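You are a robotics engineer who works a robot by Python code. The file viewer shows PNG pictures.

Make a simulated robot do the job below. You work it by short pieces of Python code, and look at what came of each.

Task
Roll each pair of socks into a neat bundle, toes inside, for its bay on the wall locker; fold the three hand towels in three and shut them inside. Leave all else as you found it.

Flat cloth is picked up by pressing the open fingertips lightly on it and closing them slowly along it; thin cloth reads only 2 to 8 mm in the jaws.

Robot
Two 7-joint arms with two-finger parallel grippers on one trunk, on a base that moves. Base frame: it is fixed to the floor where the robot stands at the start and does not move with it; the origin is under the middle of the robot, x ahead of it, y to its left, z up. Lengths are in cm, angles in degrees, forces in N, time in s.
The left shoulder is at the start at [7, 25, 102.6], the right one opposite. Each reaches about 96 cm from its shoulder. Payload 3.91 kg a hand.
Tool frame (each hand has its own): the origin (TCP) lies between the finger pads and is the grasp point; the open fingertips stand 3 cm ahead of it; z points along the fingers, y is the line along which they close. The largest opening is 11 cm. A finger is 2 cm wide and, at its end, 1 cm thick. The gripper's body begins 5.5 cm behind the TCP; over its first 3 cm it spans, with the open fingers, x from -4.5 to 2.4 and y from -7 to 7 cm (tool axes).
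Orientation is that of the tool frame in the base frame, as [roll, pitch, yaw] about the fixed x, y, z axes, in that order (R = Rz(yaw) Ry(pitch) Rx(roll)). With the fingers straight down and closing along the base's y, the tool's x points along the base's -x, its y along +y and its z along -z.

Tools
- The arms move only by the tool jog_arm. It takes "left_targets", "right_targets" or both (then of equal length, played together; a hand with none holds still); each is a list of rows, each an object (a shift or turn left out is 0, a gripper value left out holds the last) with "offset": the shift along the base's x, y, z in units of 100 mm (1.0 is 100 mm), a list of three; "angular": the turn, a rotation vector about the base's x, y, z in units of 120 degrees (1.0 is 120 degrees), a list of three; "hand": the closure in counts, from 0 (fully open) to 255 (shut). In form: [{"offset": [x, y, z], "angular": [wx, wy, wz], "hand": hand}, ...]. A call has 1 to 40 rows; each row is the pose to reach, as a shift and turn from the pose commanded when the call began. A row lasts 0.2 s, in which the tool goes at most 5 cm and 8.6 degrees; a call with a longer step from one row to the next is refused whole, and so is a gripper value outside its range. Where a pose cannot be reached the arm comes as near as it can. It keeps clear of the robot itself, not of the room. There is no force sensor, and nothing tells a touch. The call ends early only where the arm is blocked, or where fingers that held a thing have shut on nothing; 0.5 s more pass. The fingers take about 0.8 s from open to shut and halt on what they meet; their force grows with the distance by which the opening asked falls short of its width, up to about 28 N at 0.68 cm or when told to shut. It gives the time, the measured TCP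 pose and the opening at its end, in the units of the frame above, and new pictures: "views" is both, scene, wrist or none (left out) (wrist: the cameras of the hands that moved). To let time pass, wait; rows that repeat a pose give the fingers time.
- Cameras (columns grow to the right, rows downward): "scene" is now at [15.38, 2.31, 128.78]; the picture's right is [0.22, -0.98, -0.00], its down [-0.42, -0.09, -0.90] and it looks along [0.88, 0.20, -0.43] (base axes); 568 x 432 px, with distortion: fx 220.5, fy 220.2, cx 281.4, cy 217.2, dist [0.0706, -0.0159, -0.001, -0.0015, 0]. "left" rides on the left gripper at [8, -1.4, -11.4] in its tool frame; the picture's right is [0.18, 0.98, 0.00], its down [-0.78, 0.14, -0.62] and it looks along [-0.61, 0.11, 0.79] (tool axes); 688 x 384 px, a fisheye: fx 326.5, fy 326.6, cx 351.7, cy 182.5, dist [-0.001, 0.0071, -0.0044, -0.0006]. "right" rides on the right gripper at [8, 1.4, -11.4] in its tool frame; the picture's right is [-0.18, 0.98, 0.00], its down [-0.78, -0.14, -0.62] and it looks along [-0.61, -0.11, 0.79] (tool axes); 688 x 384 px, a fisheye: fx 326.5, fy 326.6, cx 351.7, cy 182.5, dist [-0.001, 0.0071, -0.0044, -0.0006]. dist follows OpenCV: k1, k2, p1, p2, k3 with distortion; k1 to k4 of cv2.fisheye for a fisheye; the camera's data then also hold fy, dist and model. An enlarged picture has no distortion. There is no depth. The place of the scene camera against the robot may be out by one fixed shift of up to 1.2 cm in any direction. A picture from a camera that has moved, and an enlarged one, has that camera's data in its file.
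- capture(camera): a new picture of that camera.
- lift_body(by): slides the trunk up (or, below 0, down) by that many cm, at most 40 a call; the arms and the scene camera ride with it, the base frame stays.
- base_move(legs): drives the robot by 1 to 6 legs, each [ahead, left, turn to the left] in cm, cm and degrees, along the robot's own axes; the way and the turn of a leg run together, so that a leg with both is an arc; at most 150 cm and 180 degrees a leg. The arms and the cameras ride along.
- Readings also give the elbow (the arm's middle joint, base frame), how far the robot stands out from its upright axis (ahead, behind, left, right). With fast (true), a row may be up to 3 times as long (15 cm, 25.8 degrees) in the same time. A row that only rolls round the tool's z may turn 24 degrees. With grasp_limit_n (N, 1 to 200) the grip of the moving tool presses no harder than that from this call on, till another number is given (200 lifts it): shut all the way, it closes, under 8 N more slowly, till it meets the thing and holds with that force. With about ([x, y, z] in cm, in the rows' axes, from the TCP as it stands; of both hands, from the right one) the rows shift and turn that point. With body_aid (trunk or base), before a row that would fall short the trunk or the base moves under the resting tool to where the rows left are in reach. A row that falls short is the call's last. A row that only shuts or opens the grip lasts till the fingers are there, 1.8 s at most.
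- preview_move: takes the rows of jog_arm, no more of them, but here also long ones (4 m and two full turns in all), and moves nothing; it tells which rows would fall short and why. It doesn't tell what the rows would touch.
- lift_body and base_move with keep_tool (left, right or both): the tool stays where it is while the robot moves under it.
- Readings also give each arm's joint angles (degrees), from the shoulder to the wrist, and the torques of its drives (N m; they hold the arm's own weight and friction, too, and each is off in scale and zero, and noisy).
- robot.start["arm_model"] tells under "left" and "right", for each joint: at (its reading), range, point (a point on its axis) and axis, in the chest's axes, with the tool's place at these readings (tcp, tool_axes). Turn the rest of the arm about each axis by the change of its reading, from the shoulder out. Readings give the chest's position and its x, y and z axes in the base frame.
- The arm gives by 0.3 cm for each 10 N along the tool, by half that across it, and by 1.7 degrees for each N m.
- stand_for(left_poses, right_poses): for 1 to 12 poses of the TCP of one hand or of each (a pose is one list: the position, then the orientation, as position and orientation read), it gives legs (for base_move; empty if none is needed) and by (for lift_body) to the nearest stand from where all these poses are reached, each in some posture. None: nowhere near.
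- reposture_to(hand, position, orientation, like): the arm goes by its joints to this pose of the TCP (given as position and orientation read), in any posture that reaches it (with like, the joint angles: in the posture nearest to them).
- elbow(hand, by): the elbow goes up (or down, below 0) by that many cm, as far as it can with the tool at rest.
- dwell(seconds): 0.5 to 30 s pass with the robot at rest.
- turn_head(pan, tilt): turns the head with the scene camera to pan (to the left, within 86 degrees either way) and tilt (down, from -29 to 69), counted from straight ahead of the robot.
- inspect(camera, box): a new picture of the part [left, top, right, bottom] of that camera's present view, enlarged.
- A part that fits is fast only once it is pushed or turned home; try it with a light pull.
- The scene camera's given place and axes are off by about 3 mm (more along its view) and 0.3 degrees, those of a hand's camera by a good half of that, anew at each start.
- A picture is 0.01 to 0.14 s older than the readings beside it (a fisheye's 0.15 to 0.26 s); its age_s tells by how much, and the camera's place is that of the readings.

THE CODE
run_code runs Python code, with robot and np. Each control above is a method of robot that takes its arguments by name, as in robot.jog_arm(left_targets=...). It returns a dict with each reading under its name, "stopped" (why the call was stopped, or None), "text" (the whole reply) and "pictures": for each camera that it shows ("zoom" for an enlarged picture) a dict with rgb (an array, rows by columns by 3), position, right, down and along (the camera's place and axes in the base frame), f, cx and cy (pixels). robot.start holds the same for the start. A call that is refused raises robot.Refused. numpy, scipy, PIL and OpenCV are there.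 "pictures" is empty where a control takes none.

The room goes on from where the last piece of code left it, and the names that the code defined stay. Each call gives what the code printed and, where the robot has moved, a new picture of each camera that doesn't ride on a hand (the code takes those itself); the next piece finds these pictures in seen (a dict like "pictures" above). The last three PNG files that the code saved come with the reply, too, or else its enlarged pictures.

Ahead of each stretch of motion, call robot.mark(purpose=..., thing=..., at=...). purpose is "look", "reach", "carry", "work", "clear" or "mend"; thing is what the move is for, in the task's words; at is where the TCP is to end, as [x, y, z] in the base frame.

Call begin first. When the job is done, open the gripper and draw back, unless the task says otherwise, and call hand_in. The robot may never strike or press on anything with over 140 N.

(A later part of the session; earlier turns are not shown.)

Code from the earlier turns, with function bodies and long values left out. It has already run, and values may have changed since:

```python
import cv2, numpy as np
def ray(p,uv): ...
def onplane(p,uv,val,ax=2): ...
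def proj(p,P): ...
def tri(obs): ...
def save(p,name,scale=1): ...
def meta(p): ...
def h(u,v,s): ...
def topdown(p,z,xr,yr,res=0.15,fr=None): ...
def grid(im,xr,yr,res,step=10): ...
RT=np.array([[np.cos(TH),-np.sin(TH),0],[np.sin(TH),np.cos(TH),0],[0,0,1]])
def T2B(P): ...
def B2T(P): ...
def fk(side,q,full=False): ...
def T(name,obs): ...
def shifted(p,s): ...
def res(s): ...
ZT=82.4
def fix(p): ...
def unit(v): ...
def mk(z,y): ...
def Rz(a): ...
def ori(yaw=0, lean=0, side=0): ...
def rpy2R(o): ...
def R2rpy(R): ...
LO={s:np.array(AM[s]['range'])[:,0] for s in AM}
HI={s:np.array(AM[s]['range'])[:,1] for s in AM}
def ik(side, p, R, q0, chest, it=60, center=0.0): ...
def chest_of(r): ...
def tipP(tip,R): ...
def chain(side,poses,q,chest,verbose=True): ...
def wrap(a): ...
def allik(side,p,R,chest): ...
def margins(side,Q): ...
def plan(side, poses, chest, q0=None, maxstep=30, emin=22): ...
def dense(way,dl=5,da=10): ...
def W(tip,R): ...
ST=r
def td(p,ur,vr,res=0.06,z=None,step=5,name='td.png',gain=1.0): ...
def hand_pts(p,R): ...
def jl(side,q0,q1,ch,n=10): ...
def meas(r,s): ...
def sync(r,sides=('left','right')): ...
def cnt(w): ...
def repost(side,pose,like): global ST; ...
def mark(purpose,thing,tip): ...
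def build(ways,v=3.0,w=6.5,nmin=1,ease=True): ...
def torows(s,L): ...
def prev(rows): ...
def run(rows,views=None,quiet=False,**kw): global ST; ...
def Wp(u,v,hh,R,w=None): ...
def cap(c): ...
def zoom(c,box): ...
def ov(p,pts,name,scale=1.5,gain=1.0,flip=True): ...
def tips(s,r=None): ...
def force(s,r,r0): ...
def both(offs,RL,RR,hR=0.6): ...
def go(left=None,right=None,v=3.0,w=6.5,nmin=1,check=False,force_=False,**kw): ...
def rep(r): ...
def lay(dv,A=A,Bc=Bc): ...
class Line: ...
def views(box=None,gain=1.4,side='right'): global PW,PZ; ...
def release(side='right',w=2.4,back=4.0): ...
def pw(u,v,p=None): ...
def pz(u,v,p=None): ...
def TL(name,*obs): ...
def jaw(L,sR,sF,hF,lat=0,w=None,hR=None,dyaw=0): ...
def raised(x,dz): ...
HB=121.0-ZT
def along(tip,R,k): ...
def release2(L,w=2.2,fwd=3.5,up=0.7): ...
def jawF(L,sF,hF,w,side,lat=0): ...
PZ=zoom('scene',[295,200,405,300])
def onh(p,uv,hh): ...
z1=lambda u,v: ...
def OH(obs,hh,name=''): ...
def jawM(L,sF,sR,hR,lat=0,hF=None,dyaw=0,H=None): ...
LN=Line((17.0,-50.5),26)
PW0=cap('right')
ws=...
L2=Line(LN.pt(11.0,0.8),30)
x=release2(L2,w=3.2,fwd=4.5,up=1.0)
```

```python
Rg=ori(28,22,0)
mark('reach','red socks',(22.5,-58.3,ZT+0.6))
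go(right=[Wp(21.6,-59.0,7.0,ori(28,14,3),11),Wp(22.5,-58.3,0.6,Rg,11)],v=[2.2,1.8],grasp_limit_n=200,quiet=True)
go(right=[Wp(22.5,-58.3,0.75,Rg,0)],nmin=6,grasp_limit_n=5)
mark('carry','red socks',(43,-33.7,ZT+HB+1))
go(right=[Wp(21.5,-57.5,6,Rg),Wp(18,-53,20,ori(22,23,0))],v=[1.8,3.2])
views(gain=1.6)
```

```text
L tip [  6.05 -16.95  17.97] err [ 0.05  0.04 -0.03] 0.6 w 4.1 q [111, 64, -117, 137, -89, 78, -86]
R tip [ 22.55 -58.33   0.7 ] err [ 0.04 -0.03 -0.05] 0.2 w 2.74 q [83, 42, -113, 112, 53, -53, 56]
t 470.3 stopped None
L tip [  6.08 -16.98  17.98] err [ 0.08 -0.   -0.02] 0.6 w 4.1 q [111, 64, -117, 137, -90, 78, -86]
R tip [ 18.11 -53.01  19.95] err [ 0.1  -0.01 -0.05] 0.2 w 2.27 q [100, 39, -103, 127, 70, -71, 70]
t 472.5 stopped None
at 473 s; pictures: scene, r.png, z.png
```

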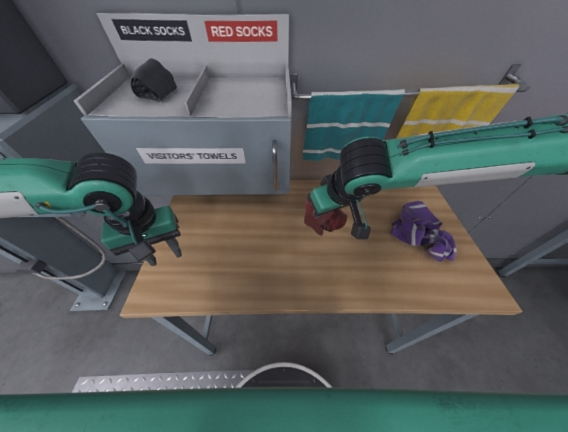

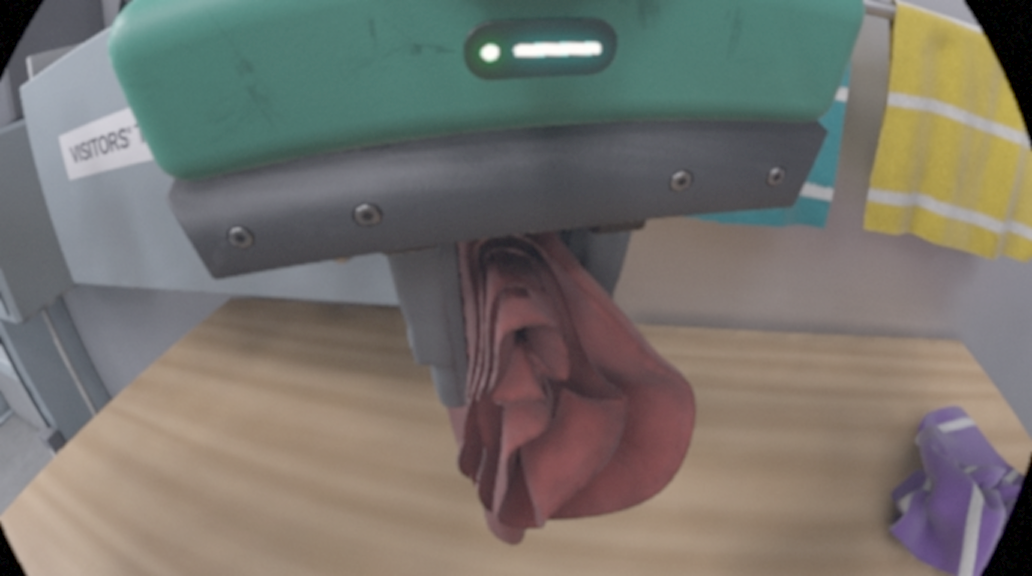

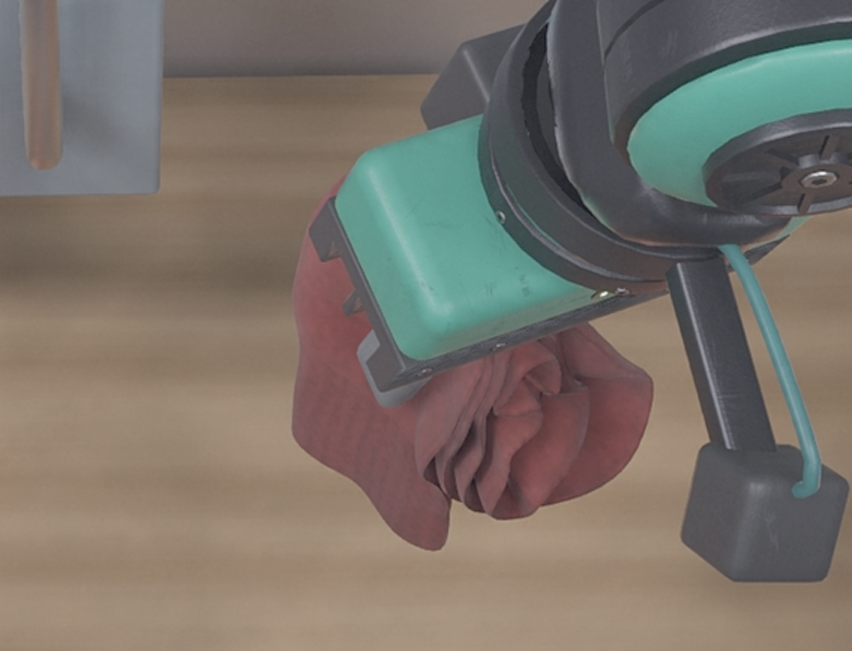

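```python
Rb=ori(6,24,0)
ws=[Wp(18,-48,40,ori(14,24,0)),Wp(27,-42,HB+12,ori(8,24,0)),Wp(41,-39,HB+9.5,Rb),Wp(43,-38.3,HB+5.5,Rb),Wp(43,-35.3,HB+3.0,ori(6,24,4)),Wp(43,-32.6,HB+1.2,ori(6,24,6))]
go(right=ws,v=[4,4,3.6,2.2,1.5,1.2])
views(gain=1.6)
```

```text
L tip [  6.04 -16.96  17.98] err [ 0.05  0.03 -0.02] 0.6 w 4.1 q [111, 64, -117, 137, -90, 78, -86]
R tip [ 42.97 -32.7   39.76] err [-0.04 -0.11 -0.05] 0.3 w 2.27 q [108, -3, -92, 52, 92, -79, 51]
t 480.5 stopped None
at 481 s; pictures: scene, r.png, z.png
```

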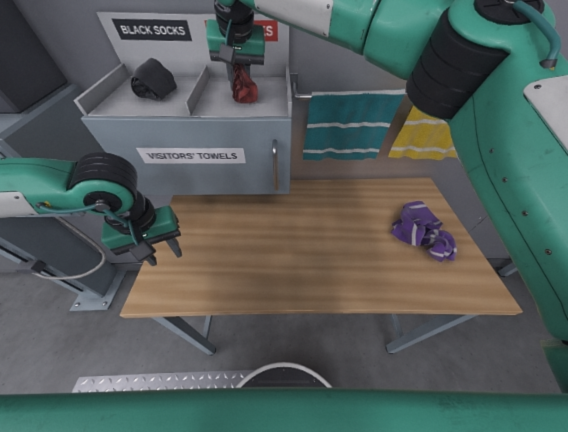

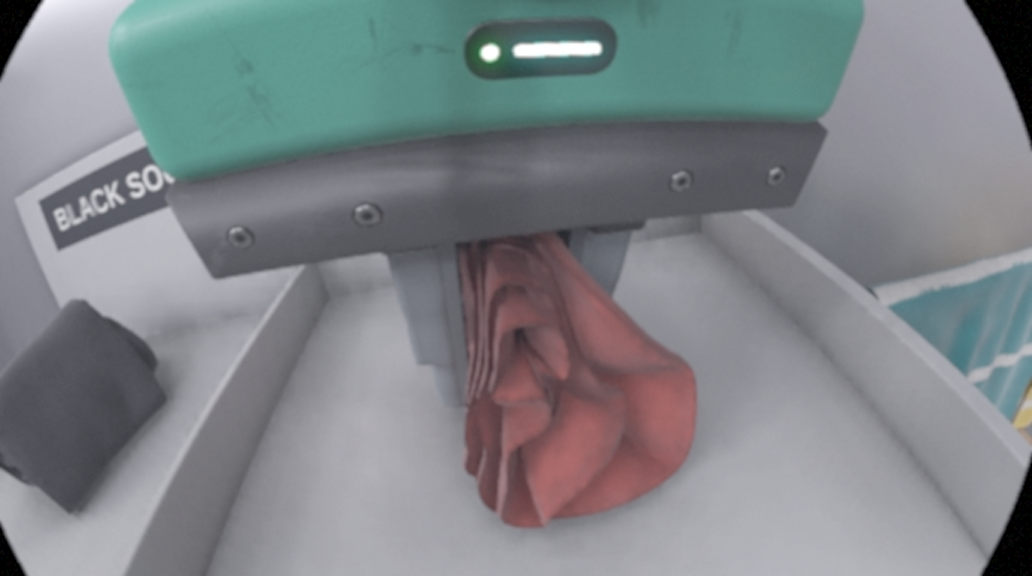

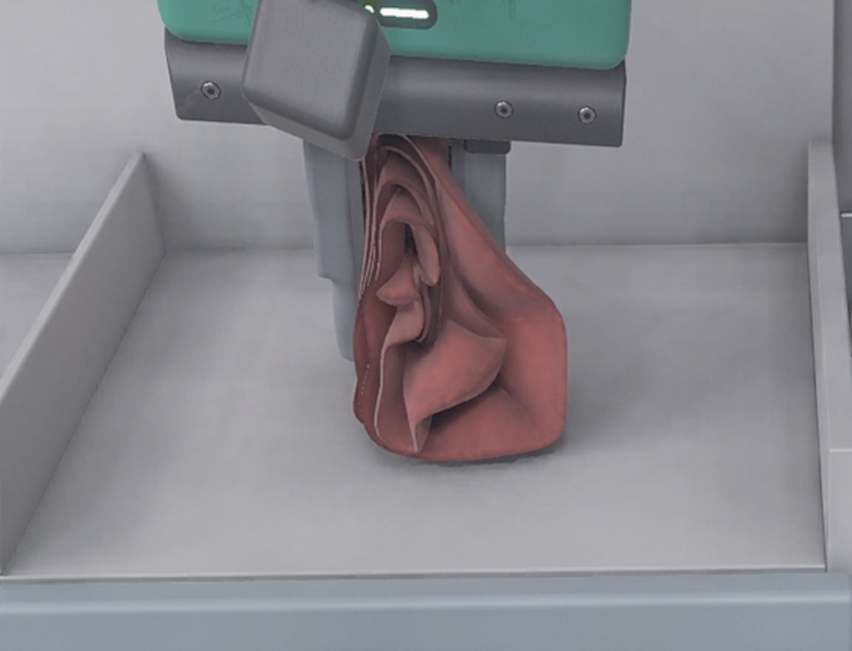

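```python
mark('clear','red socks',(36,-36,ZT+HB+12))
go(right=[Wp(43,-33.0,HB+1.0,ori(6,24,4),5.5),Wp(43,-33.5,HB+1.05,ori(6,24,2),11)],nmin=[5,4],grasp_limit_n=200,quiet=True)
go(right=[Wp(40.2,-33.9,HB+7.5,ori(6,24,2)),Wp(33,-38,HB+11,ori(6,28,0))],v=[1.8,3])
views([200,55,290,123],gain=1.6)
```

```text
L tip [  6.11 -16.87  17.92] err [ 0.11  0.11 -0.08] 0.6 w 4.1 q [111, 64, -117, 137, -90, 78, -86]
R tip [ 33.05 -38.    49.46] err [ 0.05 -0.   -0.14] 0.2 w 11.0 q [120, 8, -91, 76, 93, -88, 62]
t 484.9 stopped None
at 485 s; pictures: scene, r.png, z.png
```

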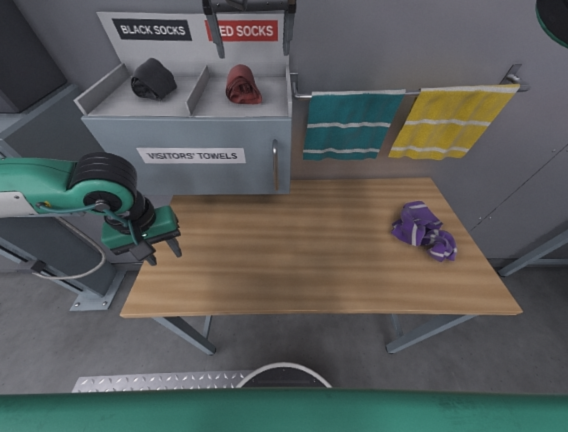

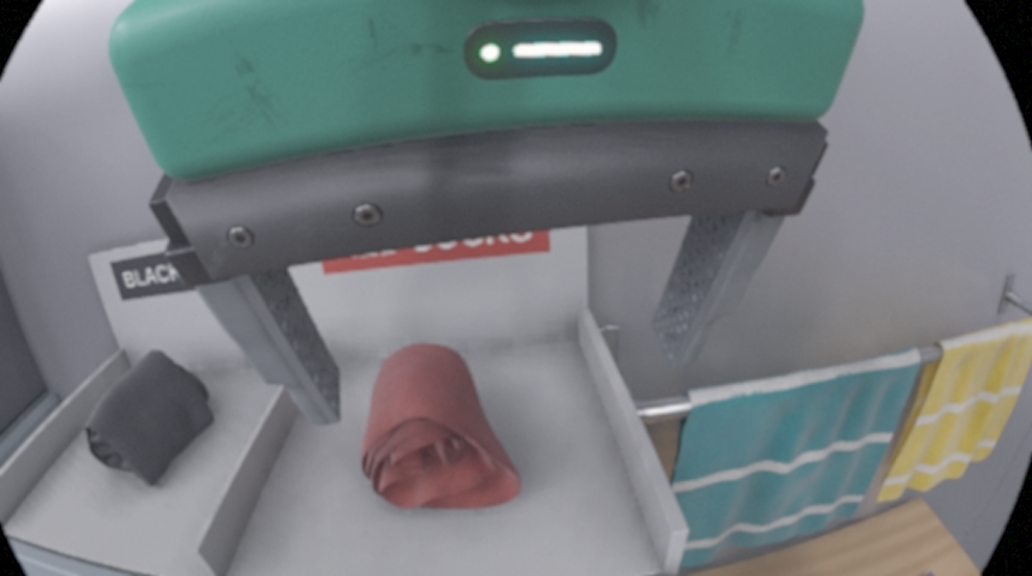

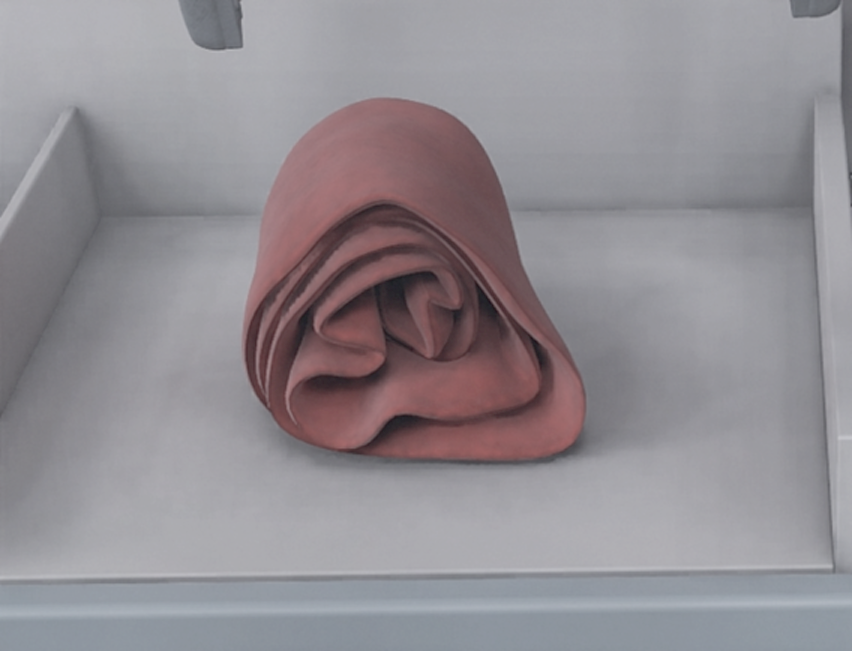

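```python
Zt=zoom('scene',[290,70,420,170]);ov(Zt,[],'zt.png',1.7,gain=1.5,flip=False)
Zy=zoom('scene',[380,60,535,175]);ov(Zy,[],'zy.png',1.7,gain=1.5,flip=False)
Zr=zoom('right',[30,0,270,190]);ov(Zr,[],'zr.png',1.4,gain=1.5,flip=True)
```

```text
at 485 s; pictures: zt.png, zy.png, zr.png
```

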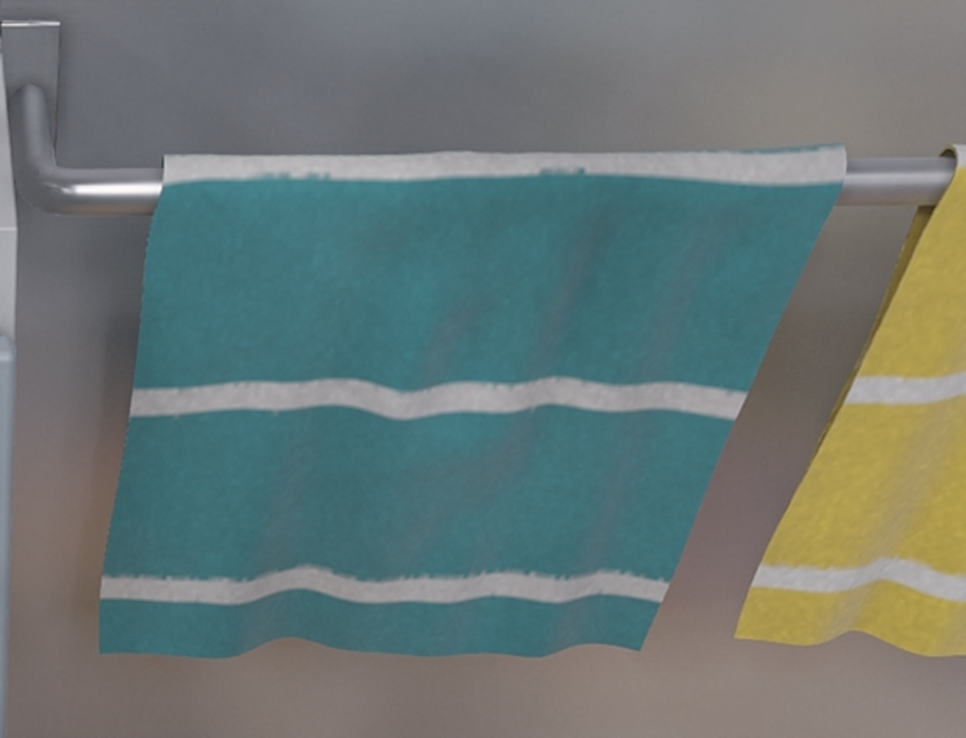

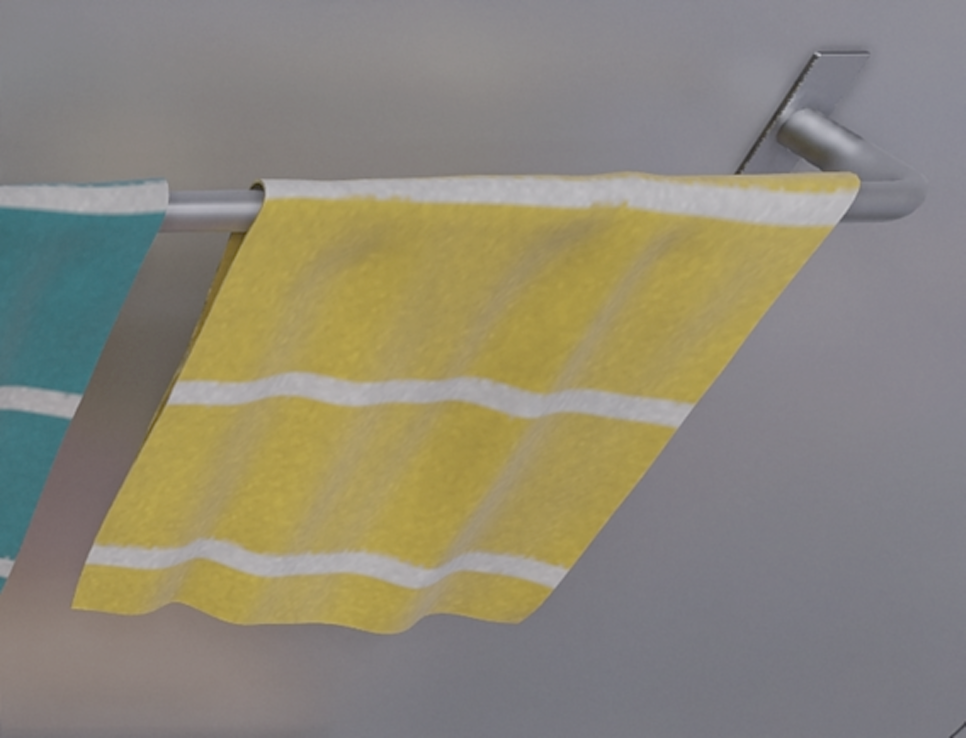

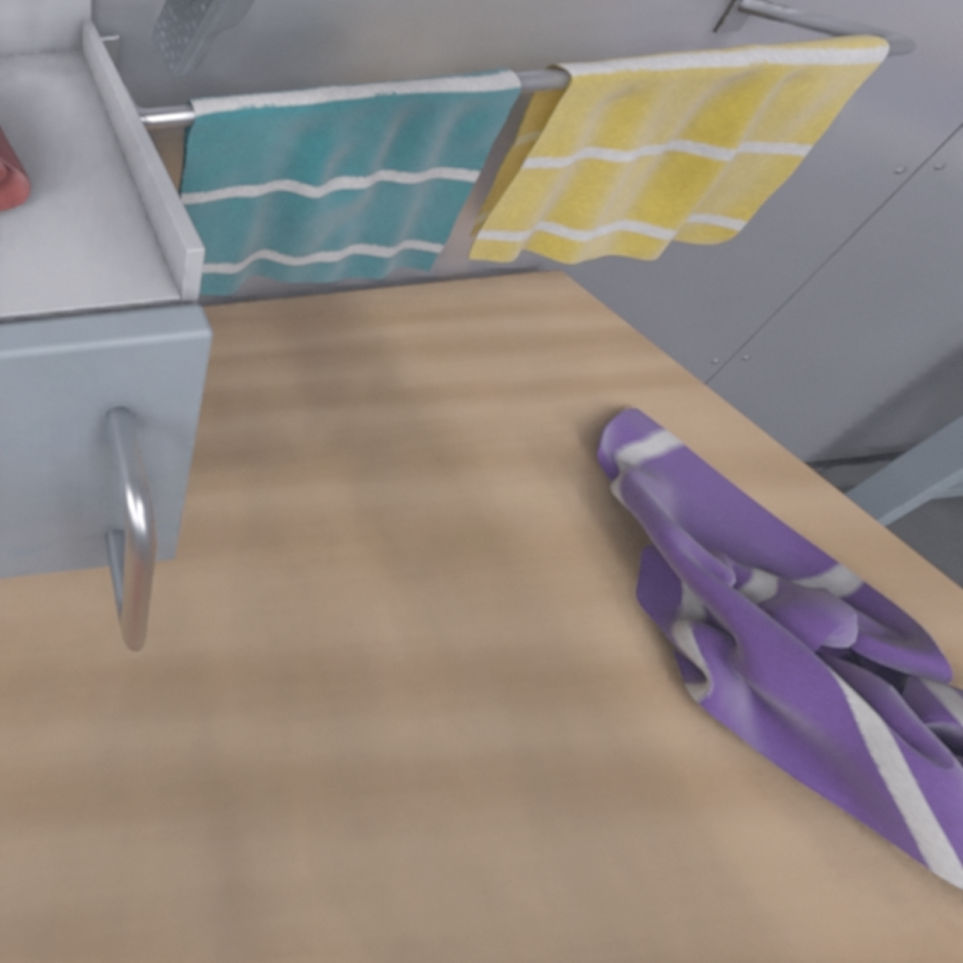

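```python
def zp(p,u,v,sc,flip=False):
    H,Wd=p['rgb'].shape[:2]
    return (p,h(Wd*sc-1-u,H*sc-1-v,sc)) if flip else (p,h(u,v,sc))
t_=lambda u,v:zp(Zt,u,v,1.7);y_=lambda u,v:zp(Zy,u,v,1.7);r_=lambda u,v:zp(Zr,u,v,1.4,True)
T('teal BR',[t_(641,651),r_(431,269)])
T('teal stripe2 R',[t_(665,592),r_(442,249)])
T('teal stripe1 R',[t_(739,406),r_(476,177)])
T('teal top R',[t_(842,184),r_(520,88)])
T('teal top L',[t_(162,185),r_(194,117)])
T('yel BL',[y_(72,608),r_(470,258)])
T('yel stripe1 L',[y_(171,393),r_(524,164)])
T('yel top L',[y_(264,198),r_(570,77)])
T('yel BR',[y_(520,622),r_(735,236)])
T('yel stripe1 R',[y_(686,416),r_(809,150)])
T('yel top R',[y_(836,224),r_(880,62)])
Zr2=zoom('right',[120,100,180,190]);ov(Zr2,[],'zr2.png',1.4,gain=1.8,flip=True)
PL=cap('left');ov(PL,[],'l.png',gain=1.4)
```

```text
teal BR [ 45.3  -75.15  98.74] [0.14, 0.14]
teal stripe2 R [ 45.03 -75.02 101.96] [0.01, 0.01]
teal stripe1 R [ 45.01 -75.14 110.61] [0.04, 0.04]
teal top R [ 45.45 -76.07 118.93] [0.05, 0.05]
teal top L [ 45.43 -51.09 119.28] [0.08, 0.08]
yel BL [ 45.88 -79.49  98.93] [0.01, 0.01]
yel stripe1 L [ 45.52 -79.62 110.94] [0.06, 0.06]
yel top L [ 45.72 -80.13 119.33] [0.13, 0.13]
yel BR [  44.73 -103.01   99.13] [0.57, 0.57]
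yel stripe1 R [  45.03 -104.02  109.71] [0.14, 0.14]
yel top R [  45.47 -104.95  118.01] [0.23, 0.23]
at 485 s; pictures: zr2.png, l.png
```

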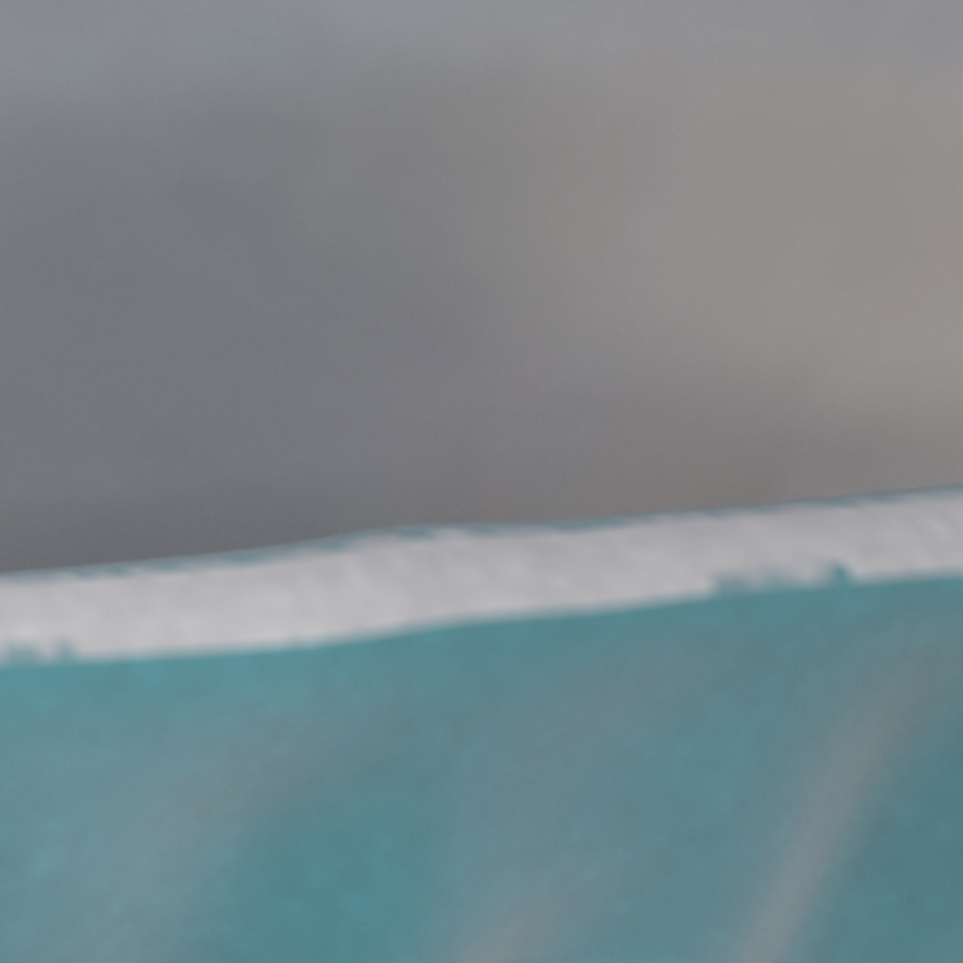

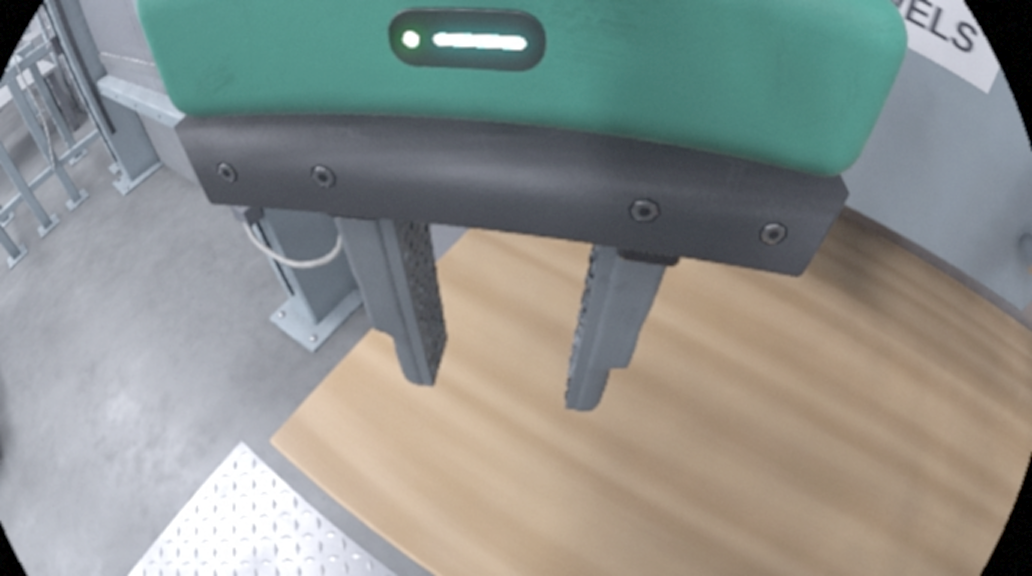

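```python
P=cap('right')
a=proj(P,T2B((46,-80,121)))[0];b=proj(P,T2B((46,-80,96)))[0];print(a,b)
cx=(a[0]+b[0])/2;cy=(a[1]+b[1])/2
Zr2=zoom('right',[cx-40,cy-35,cx+40,cy+35]);im=ov(Zr2,[],'zr2.png',1.4,gain=1.3,flip=True)
Zs2=zoom('scene',[375,80,435,165]);ov(Zs2,[],'zs2.png',1.6,gain=1.3,flip=False)
```

```text
[ 56.97 161.33] [107.08  39.63]
at 485 s; pictures: zr2.png, zs2.png
```

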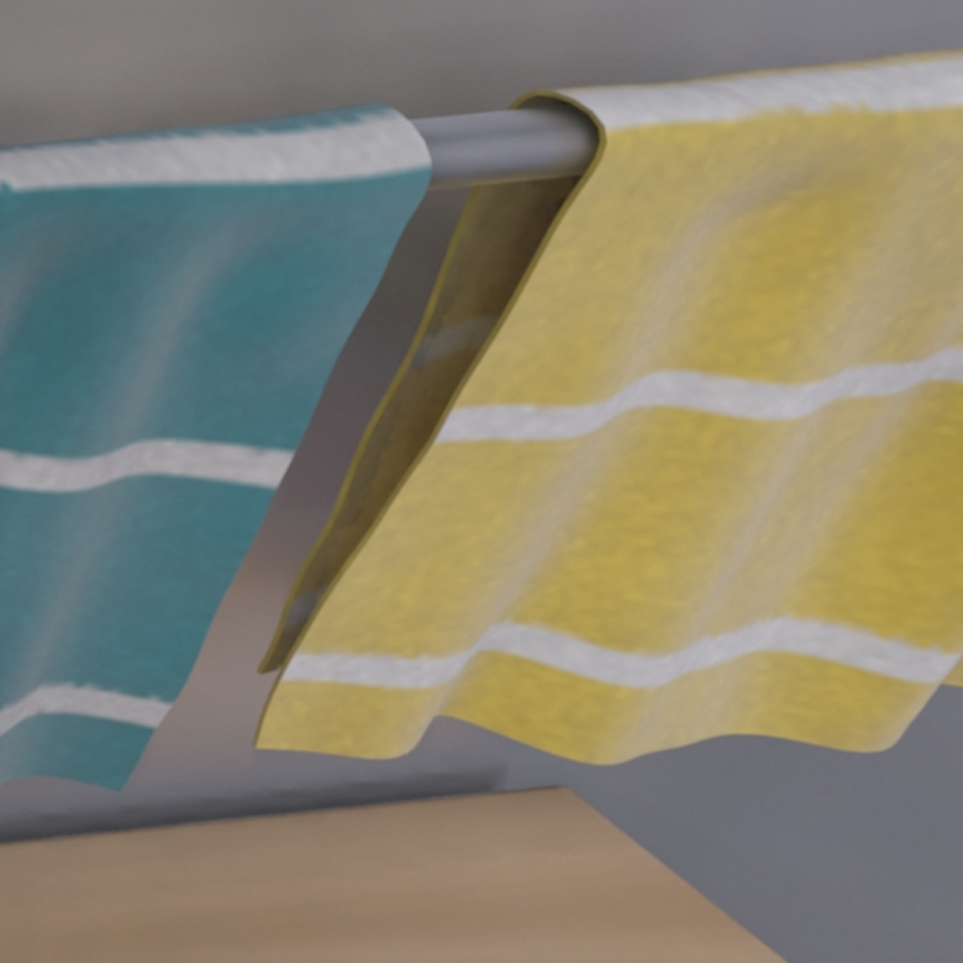

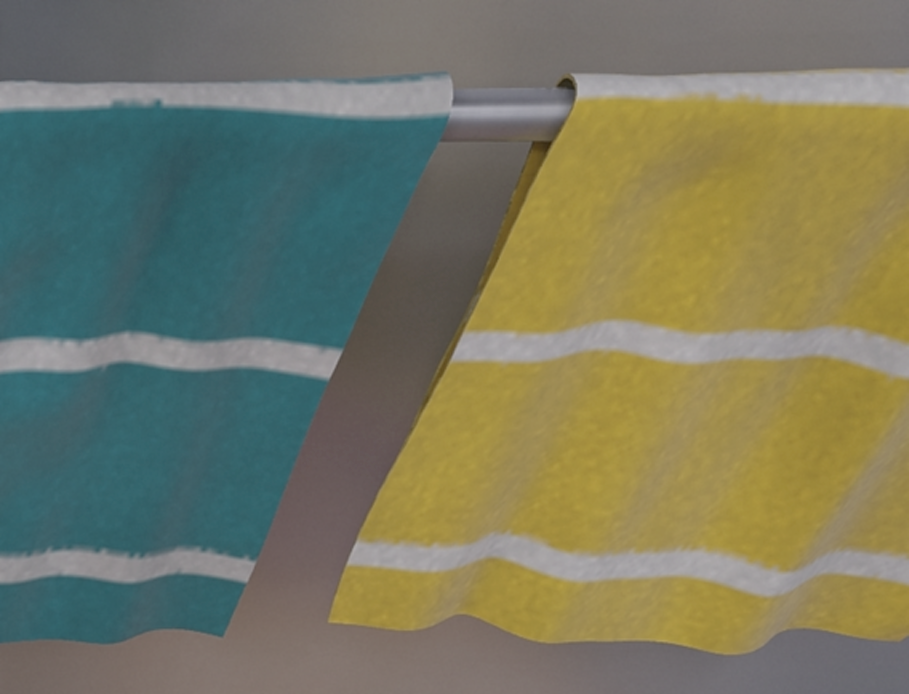

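```python
def onT(obs,ax,val):
    p,uv=obs;o=B2T(p['position']);D=RT.T@ray(p,uv)[0];t=(val-o[ax])/D[ax];return o+t*D
r2=lambda u,v:zp(Zr2,u,v,1.4,True)
s2=lambda u,v:zp(Zs2,u,v,1.6)
T('front corner',[r2(256,748),s2(329,622)])
for v in(-79.5,-80,-80.5,-81): print(v,np.round(onT(r2(260,672),1,v),1),np.round(onT(r2(290,610),1,v),1),np.round(onT(r2(415,352),1,v),1))
T('back stripe1',[r2(415,352),s2(470,308)])
T('front stripe1',[r2(445,426),s2(458,346)])
T('rail under L',[r2(472,188),s2(531,141)])
print(B2T(Zr2['position']),B2T(Zs2['position']))
```

```text
front corner [ 45.97 -79.51  98.8 ] [0.04, 0.04]
-79.5 [ 46.6 -79.5 101. ] [ 46.6 -79.5 103.4] [ 46.6 -79.5 112.4]
-80 [ 47.  -80.  100.5] [ 47. -80. 103.] [ 46.9 -80.  112. ]
-80.5 [ 47.3 -80.5 100.1] [ 47.3 -80.5 102.5] [ 47.3 -80.5 111.7]
-81 [ 47.6 -81.   99.6] [ 47.6 -81.  102.1] [ 47.6 -81.  111.3]
back stripe1 [ 47.34 -80.62 111.55] [0.04, 0.04]
front stripe1 [ 45.6  -79.74 110.93] [0.05, 0.05]
rail under L [ 47.31 -80.1  117.07] [0.37, 0.37]
[ 19.27 -38.21 140.88] [-19.29 -42.61 145.35]
at 485 s; pictures: none, as the robot has not moved
```

```python
S=cap('scene')
Zd=zoom('scene',[255,105,305,205]);ov(Zd,[],'zd.png',1.6,gain=1.3,flip=False)
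Zh=zoom('scene',[0,0,190,330]);ov(Zh,[],'zh.png',1.6,gain=1.6,flip=False)
for px in[(72,312),(108,310),(118,288)]: print(np.round(onT((S,np.array([px],float)),2,0),1))
print(ST['text'])
```

```text
[27.7 86.   0. ]
[28.2 65.3  0. ]
[42. 66.  0.]
time_s: 484.9
left_position: [58.33, 10.55, 103.32]
left_orientation: [179.7, 0.1, -141.5]
left_width: 4.1
left_joint angles: [111.3, 63.9, -117.1, 137.1, -89.5, 77.8, -86.3]
left_joint torques: [12.26, -3.43, 6.01, 0.31, 0.16, 0.0, 0.0]
left_elbow: [35.42, 39.92, 129.78]
right_position: [88.74, -2.85, 134.51]
right_orientation: [179.9, 28.0, -157.9]
right_width: 11.0
right_joint angles: [120.1, 8.0, -90.6, 75.5, 93.0, -87.7, 61.6]
right_joint torques: [24.79, 2.71, 9.17, -5.17, -0.4, 0.03, -0.01]
right_elbow: [75.1, -41.11, 143.6]
right joints allow a turn about the tool's z of: [110.0, -230.0]
trunk travel left (down, up): [-67.1, 26.9]
robot x, y, heading: [27.21, -24.85, 16.0]
stands out: [68.0, 29.0, 67.0, 36.0]
chest position: [28.08, -25.68, 123.79]
chest axes: [[0.9627, 0.2706, -0.0038], [-0.2705, 0.9627, 0.0083], [0.0059, -0.0069, 1.0]]
head pan, tilt: [0.0, 50.0]
at 485 s; pictures: zd.png, zh.png
```

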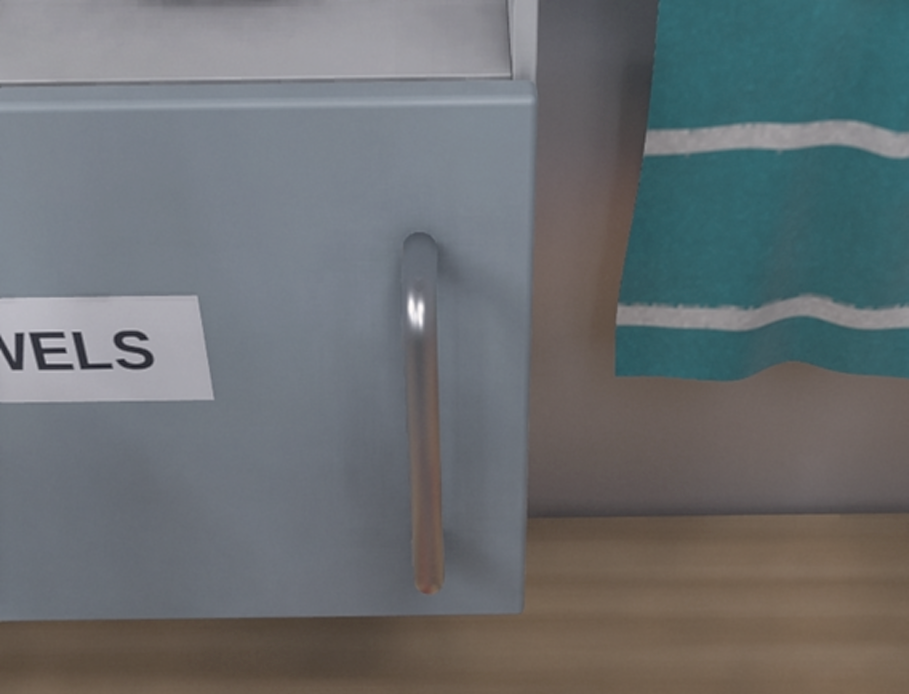

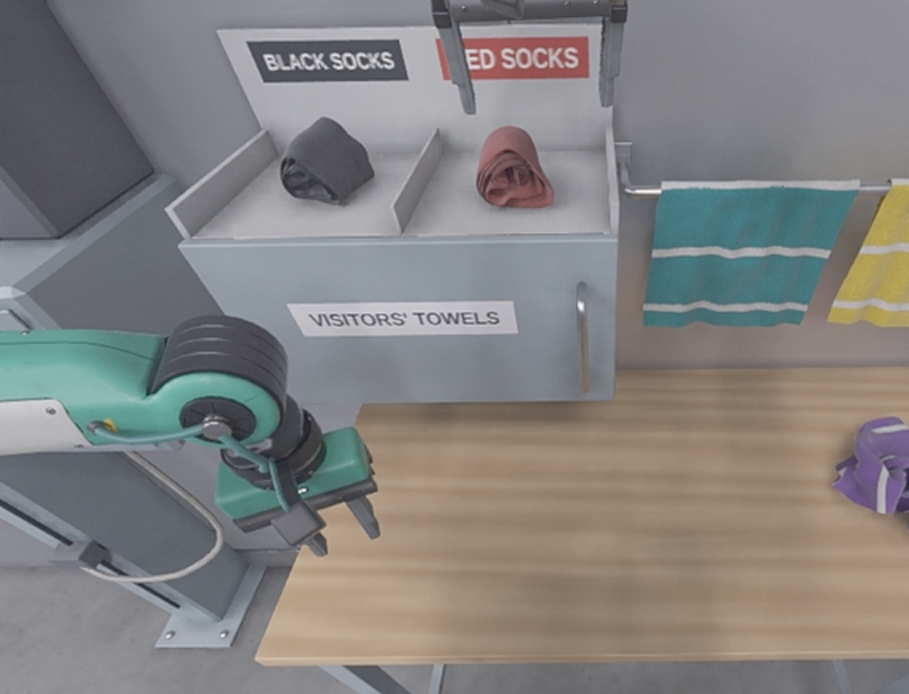

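```python
d_=lambda u,v:zp(Zd,u,v,1.6);hh_=lambda u,v:zp(Zh,u,v,1.6)
T('handle root top',[d_(420,245),r_(120,420)])
T('handle bottom bend',[d_(428,583),r_(135,638)])
T('handle top bend',[d_(420,310),r_(138,520)])
T('door TR front',[d_(534,100),r_(211,335)])
T('door BR front',[d_(523,611),r_(176,558)])
T('door TR back',[d_(533,82),r_(204,306)])
for u in(30,31):print(np.round(onT(hh_(180,246),0,u),1),np.round(onT(hh_(612,399),0,u),1))
print(np.round(onT(hh_(181,241),2,120.8),1))
print('LO',LO,'HI',HI)
```

```text
handle root top [ 29.77 -41.25 115.58] [0.14, 0.14]
handle bottom bend [ 26.45 -41.25 102.72] [0.16, 0.16]
handle top bend [ 26.88 -41.23 114.89] [0.1, 0.1]
door TR front [ 30.11 -45.09 120.57] [0.14, 0.14]
door BR front [ 30.18 -45.18  97.51] [0.1, 0.1]
door TR back [ 31.16 -45.17 120.71] [0.23, 0.23]
[ 30.    0.8 120.5] [ 30.  -44.7  97.7]
[ 31.    1.7 120. ] [ 31.  -44.8  96.8]
[ 30.4   0.7 120.8]
LO {'left': array([ -66.,  -23., -147.,    2., -164., -115., -172.]), 'right': array([ -66.,  -23., -147.,    2., -164., -115., -172.])} HI {'left': array([170., 147., 147., 144., 164., 115., 172.]), 'right': array([170., 147., 147., 144., 164., 115., 172.])}
at 485 s; pictures: none, as the robot has not moved
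```

```python
Zp=zoom('scene',[383,195,465,268]);ov(Zp,[],'zp.png',1.8,gain=1.5,flip=False)
c=proj(cap('right'),T2B((27,-92,ZT+3)))[0];print(c)
td(Zp,(10,46),(-110,-74),res=0.04,z=ZT+2,step=2,gain=1.5)
```

```text
[ 43.32 -40.68]
at 485 s; pictures: zp.png, td.png
```

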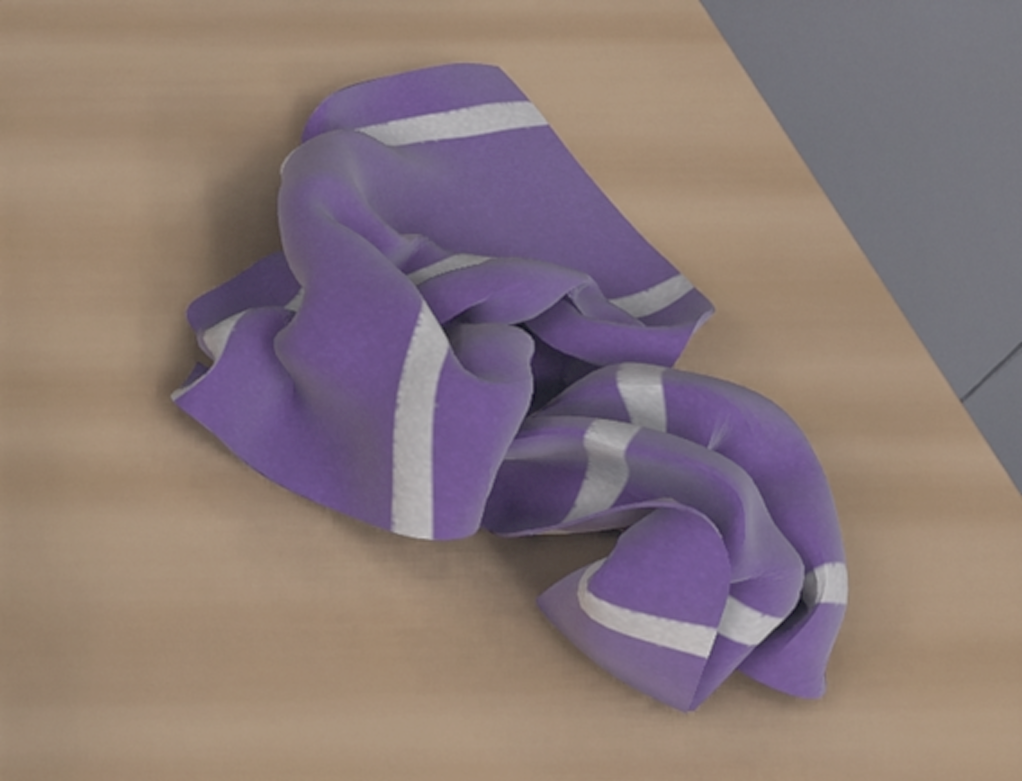

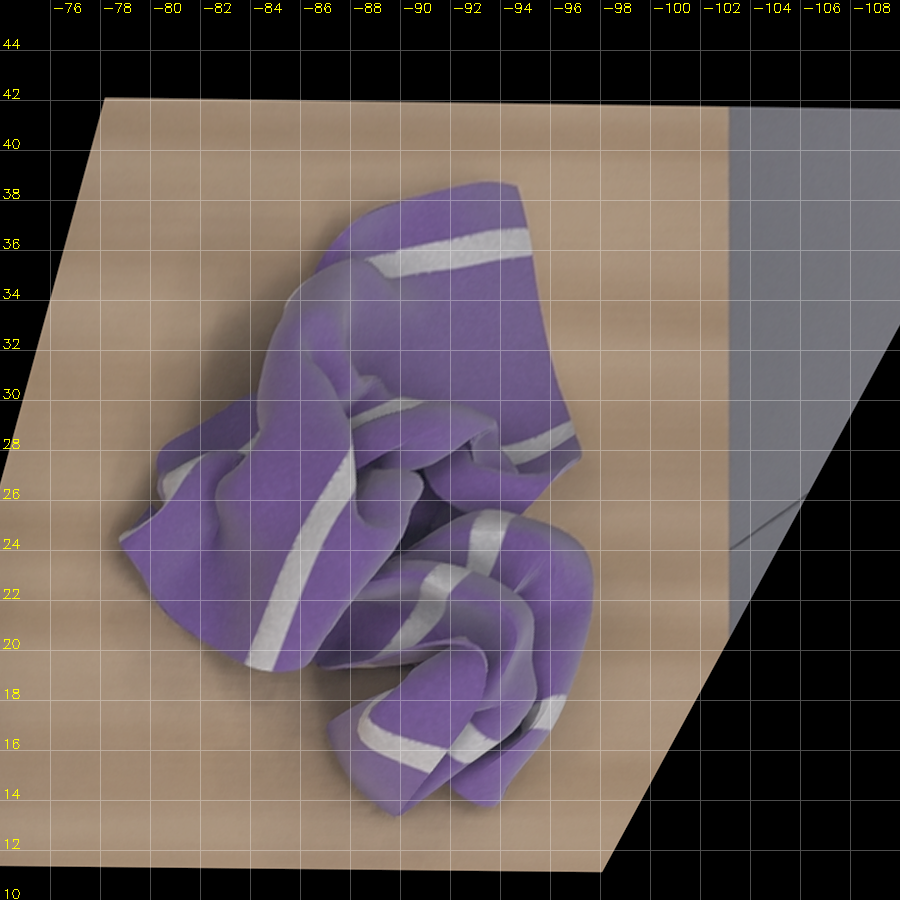

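```python
ch0=chest_of(ST);print(ch0)
B0=np.array([-33.6,-42.3])
def chest_at(u,v,dz=0): return (ch0[0]+np.r_[np.array([u,v])-B0,dz],ch0[1])
def P_(u,v,hh,R): return W((u,v,ZT+hh),R)
HINGE=np.array([30.6,0.7]);HB0=np.array([26.6,-41.25])
def handle(a):
    c,s=np.cos(np.radians(-a)),np.sin(np.radians(-a));q=HB0-HINGE
    return HINGE+np.array([c*q[0]-s*q[1],s*q[0]+c*q[1]])
def doorpose(a,yaw,lean=42,z=110,inn=1.2):
    R=ori(yaw,lean,0);return W(np.r_[handle(a),z]+inn/np.sin(np.radians(lean))*R[:,2],R)
def seq(side,vc):
    sg=1 if side=='left' else -1;vr=-63.5+sg*9.5;v=vc+sg*9.5
    o=lambda s:ori(-90*sg,0,sg*s)
    return [P_(40,vr,45,o(28)),P_(46.3,vr,36,o(28)),P_(38,vr,38,o(35)),P_(31,v,29,o(20)),P_(20,v,22,o(35)),P_(3,v,2,o(50)),P_(10,v,10,o(20)),P_(28.5,v,0,o(0)),P_(17,v,13,o(20)),P_(5,v,3,o(50)),P_(8,v,9,ori(-45*sg,20,0)),P_(14,v,0,ori(0,35)),P_(14,v,25,ori(0,60))]
def ins(side):
    sg=1 if side=='left' else -1;v=-25+sg*9.5
    return [P_(20,v-10,28,ori(0,70)),P_(33,v,30,ori(0,92)),P_(42,v,26,ori(0,75)),P_(46,v,18,ori(0,60)),P_(28,v,24,ori(0,60))]
qL=np.array(ST['left_joint angles']);qR=np.array(ST['right_joint angles'])
ch=chest_at(-40,-64)
door=[doorpose(a,10-a) for a in(0,15,30,45,60,75,90)]
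def show(nm,side,poses,ch,q0=None,k=6):
    m,path=plan(side,dense(poses),ch,q0);print(nm,side,'margin',round(m,1))
    if path is not None:
        for q in path[np.linspace(0,len(path)-1,k).astype(int)]: print('    ',np.round(q).astype(int))
    return path
p1=show('door','left',door,ch)
p2=show('towel','left',seq('left',-66),ch,k=10)
p3=show('towel','right',seq('right',-66),ch,k=10)
p4=show('ins','left',ins('left'),chest_at(-40,-50))
p5=show('ins','right',ins('right'),chest_at(-40,-50))
```

```text
(array([-32.95, -43.38, 123.79]), array([[ 1.  ,  0.01,  0.  ],
       [-0.01,  1.  , -0.01],
       [-0.  ,  0.01,  1.  ]]))
door left margin 8.3
     [ 84  49 -81 113  48 -84  74]
     [ 65  63 -59 132  51 -82  59]
     [ 52 101 -52 144  75 -46  29]
     [ 92 119 -89 138 109 -53 -26]
     [ 97 124 -92 115 128 -80 -70]
     [  58  113  -74   81  143  -95 -114]
towel left margin 15.4
     [112  19 -92  63  86 -83 -45]
     [106  26 -93  81  75 -76 -33]
     [ 91  34 -93 118  55 -85  -3]
     [  76   21 -129  132    8 -100   38]
     [ 77  33 -95 115  59 -82  -5]
     [ 71  28 -84  94  64 -84 -24]
     [  77   23 -126  131    9  -97   35]
     [  91   34 -116  129   47  -68   51]
     [  69   35 -102  119   30  -76   88]
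     [  91   32 -102  136   25  -98  105]
towel right margin 14.4
     [ 121   12 -110   59  102  -75  -45]
     [106  21 -92  78  74 -78 -32]
     [ 91  36 -93 119  55 -84  -5]
     [  75   25 -129  133    5  -99   35]
     [ 81  35 -99 115  61 -79  -5]
     [  87   28 -105   95   76  -71  -20]
     [  76   27 -126  132    6  -96   32]
     [  87   39 -112  130   46  -70   45]
     [ 64  38 -96 120  29 -77  81]
     [  83   36  -93  138   21 -100   96]
ins left margin 15.5
     [ 47  59 -52 137  10 -75  69]
     [ 40  61 -46 126  -2 -57  72]
     [ 31  55 -34 112 -14 -40  72]
     [ 55  48 -54  88  22 -43  50]
     [ 51  47 -47  91  28 -51  42]
     [ 32  55 -26 118  28 -65  43]
ins right margin 7.8
     [ 112    1 -118  114   36  -90  125]
     [  99   -1 -112   99   17  -93  113]
     [ 80  -5 -96  80 -12 -86  97]
     [ 79 -11 -90  52  13 -64  84]
     [ 79 -10 -90  56  21 -67  81]
     [ 82  -4 -90  86  21 -90  89]
at 485 s; pictures: none, as the robot has not moved
```

```python
for bu,bv in[(-40,-64),(-42,-65)]:
  ch=chest_at(bu,bv)
  for lean,z in[(25,112.5),(32,111.5),(42,110)]:
    for y0,y1 in[(0,-90),(-20,-90),(-25,-70),(0,-70)]:
        door=[doorpose(a,y0+(y1-y0)*min(1,a/90)**0.7,lean,z) for a in(0,15,30,45,60,75,90)]
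        m,path=plan('left',dense(door),ch)
        print(bu,lean,y0,y1,round(m,1),None if path is None else (np.round(path[0]).astype(int).tolist(),int(path[:,3].max()),np.round(path[-1]).astype(int).tolist()))
```

```text
-40 25 0 -90 17.8 ([90, 48, -81, 102, 72, -84, 55], 134, [40, 119, -60, 90, 136, -87, -119])
-40 25 -20 -90 19.6 ([86, 50, -75, 101, 77, -80, 32], 132, [40, 119, -60, 90, 136, -87, -119])
-40 25 -25 -70 17.2 ([86, 50, -75, 101, 79, -79, 26], 134, [65, 118, -71, 93, 127, -88, -94])
-40 25 0 -70 15.0 ([90, 48, -81, 102, 72, -84, 55], 137, [65, 118, -71, 93, 127, -88, -94])
-40 32 0 -90 17.2 ([84, 49, -75, 107, 62, -83, 57], 134, [41, 117, -62, 85, 140, -92, -122])
-40 32 -20 -90 19.8 ([70, 49, -56, 106, 65, -83, 30], 132, [41, 117, -62, 85, 140, -92, -122])
-40 32 -25 -70 17.0 ([104, 54, -101, 105, 82, -59, 31], 135, [62, 118, -73, 89, 135, -88, -100])
-40 32 0 -70 13.9 ([84, 49, -75, 107, 62, -83, 57], 138, [62, 118, -73, 89, 135, -88, -100])
-40 42 0 -90 15.7 ([69, 49, -62, 114, 47, -83, 57], 136, [42, 112, -65, 79, 146, -98, -125])
-40 42 -20 -90 17.0 ([101, 57, -101, 112, 66, -52, 45], 132, [42, 112, -65, 79, 146, -98, -125])
-40 42 -25 -70 16.6 ([101, 58, -102, 111, 71, -49, 37], 135, [73, 115, -82, 84, 140, -92, -102])
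-40 42 0 -70 12.0 ([100, 52, -100, 114, 55, -67, 71], 139, [73, 115, -82, 84, 140, -92, -102])
-42 25 0 -90 21.4 ([90, 47, -81, 98, 72, -83, 52], 130, [36, 117, -56, 86, 136, -88, -119])
-42 25 -20 -90 23.2 ([78, 47, -64, 97, 72, -85, 27], 128, [36, 117, -56, 86, 136, -88, -119])
-42 25 -25 -70 20.8 ([78, 47, -64, 97, 75, -84, 21], 131, [57, 116, -66, 90, 129, -86, -96])
-42 25 0 -70 18.6 ([90, 47, -81, 98, 72, -83, 52], 133, [57, 116, -66, 90, 129, -86, -96])
-42 32 0 -90 20.9 ([80, 48, -69, 104, 61, -85, 53], 131, [36, 114, -57, 81, 140, -92, -122])
-42 32 -20 -90 22.5 ([67, 46, -51, 102, 64, -85, 26], 128, [36, 114, -57, 81, 140, -92, -122])
-42 32 -25 -70 20.5 ([67, 47, -51, 101, 67, -83, 20], 131, [60, 115, -70, 86, 135, -88, -100])
-42 32 0 -70 17.5 ([80, 48, -69, 104, 61, -85, 53], 134, [60, 115, -70, 86, 135, -88, -100])
-42 42 0 -90 15.9 ([62, 45, -51, 110, 43, -86, 50], 132, [37, 110, -60, 75, 146, -99, -125])
-42 42 -20 -90 15.9 ([57, 47, -43, 108, 55, -77, 26], 128, [37, 110, -60, 75, 146, -99, -125])
-42 42 -25 -70 20.2 ([54, 46, -38, 107, 57, -78, 18], 131, [71, 112, -80, 80, 140, -93, -102])
-42 42 0 -70 15.7 ([62, 45, -51, 110, 43, -86, 50], 136, [71, 112, -80, 80, 140, -93, -102])
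at 485 s; pictures: none, as the robot has not moved
```

```python
ch=chest_at(-41,-64)
pre=doorpose(0,-10,32,111.5);pre=(pre[0]-9*pre[1][:,2]+[-2,0,0],pre[1])
door=[pre]+[doorpose(a,-10-80*min(1,a/90)**0.7,32,111.5) for a in(0,15,30,45,60,75,90)]
m,path=plan('left',dense(door),ch);print(m,np.round(path[0]))
jl('left',qL,path[0],ch)
print('R tcp after move',np.round(meas(ST,'right')[0]+[-7.4,-21.7,0]))
```

```text
19.860430233475086 [ 92.  56. -73. 115.  75. -85.  49.]
    [ -2. -39. 103.] z [ 0.  0. -1.] umax 6 zmin 100 elb [-15.  -5. 130.]
    [ -2. -46. 106.] z [-0.1 -0.4 -0.9] umax 8 zmin 102 elb [-14.  -5. 130.]
    [ -1. -53. 111.] z [-0.1 -0.7 -0.7] umax 9 zmin 108 elb [-14.  -6. 130.]
    [  2. -57. 118.] z [-0.  -0.9 -0.4] umax 10 zmin 116 elb [-13.  -6. 129.]
    [  7. -58. 124.] z [ 0.2 -1.  -0.2] umax 13 zmin 118 elb [-12.  -6. 129.]
    [ 13. -57. 129.] z [ 0.5 -0.9  0. ] umax 18 zmin 120 elb [-12.  -7. 128.]
    [ 19. -53. 131.] z [ 0.7 -0.7  0. ] umax 22 zmin 123 elb [-11.  -7. 128.]
    [ 23. -49. 130.] z [ 0.9 -0.5 -0.1] umax 28 zmin 123 elb [-11.  -7. 127.]
    [ 25. -45. 127.] z [ 0.9 -0.3 -0.3] umax 30 zmin 122 elb [-10.  -8. 127.]
    [ 24. -42. 123.] z [ 0.8 -0.2 -0.6] umax 28 zmin 120 elb [-10.  -8. 126.]
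    [ 20. -40. 120.] z [ 0.5 -0.1 -0.8] umax 22 zmin 117 elb [ -9.  -8. 126.]
R tcp after move [ 24. -60. 135.]
at 485 s; pictures: none, as the robot has not moved
```

```python
def baseT(r=None):
    x=(r or ST)['robot x, y, heading'];return np.r_[B2T([x[0],x[1],0])[:2],x[2]-16]
def drive(u,v,**kw):
    global ST
    b=baseT();d=np.array([u,v])-b[:2];a=np.radians(b[2]);c,s=np.cos(a),np.sin(a)
    r=robot.base_move(legs=[[float(c*d[0]+s*d[1]),float(-s*d[0]+c*d[1]),float(-b[2]) if abs(b[2])>1 else 0.0]],**kw);ST=r;sync(r);rep(r);print('base',np.round(baseT(),2));return r
print(baseT())
mark('reach','locker door',(18,-39,119))
r=drive(-41,-64)
S=cap('scene');save(S['rgb'],'s.png')
```

```text
[-33.56 -42.34   0.  ]
L tip [ -1.5  -38.35  17.74] err [0. 0. 0.] 0.0 w 4.1 q [111, 62, -117, 137, -89, 78, -85]
R tip [ 25.49 -59.48  49.33] err [0. 0. 0.] 0.0 w 11.0 q [120, 10, -90, 77, 93, -88, 61]
t 487.3 stopped None
base [-41.19 -64.2   -0.5 ]
at 487 s; pictures: scene, s.png
```

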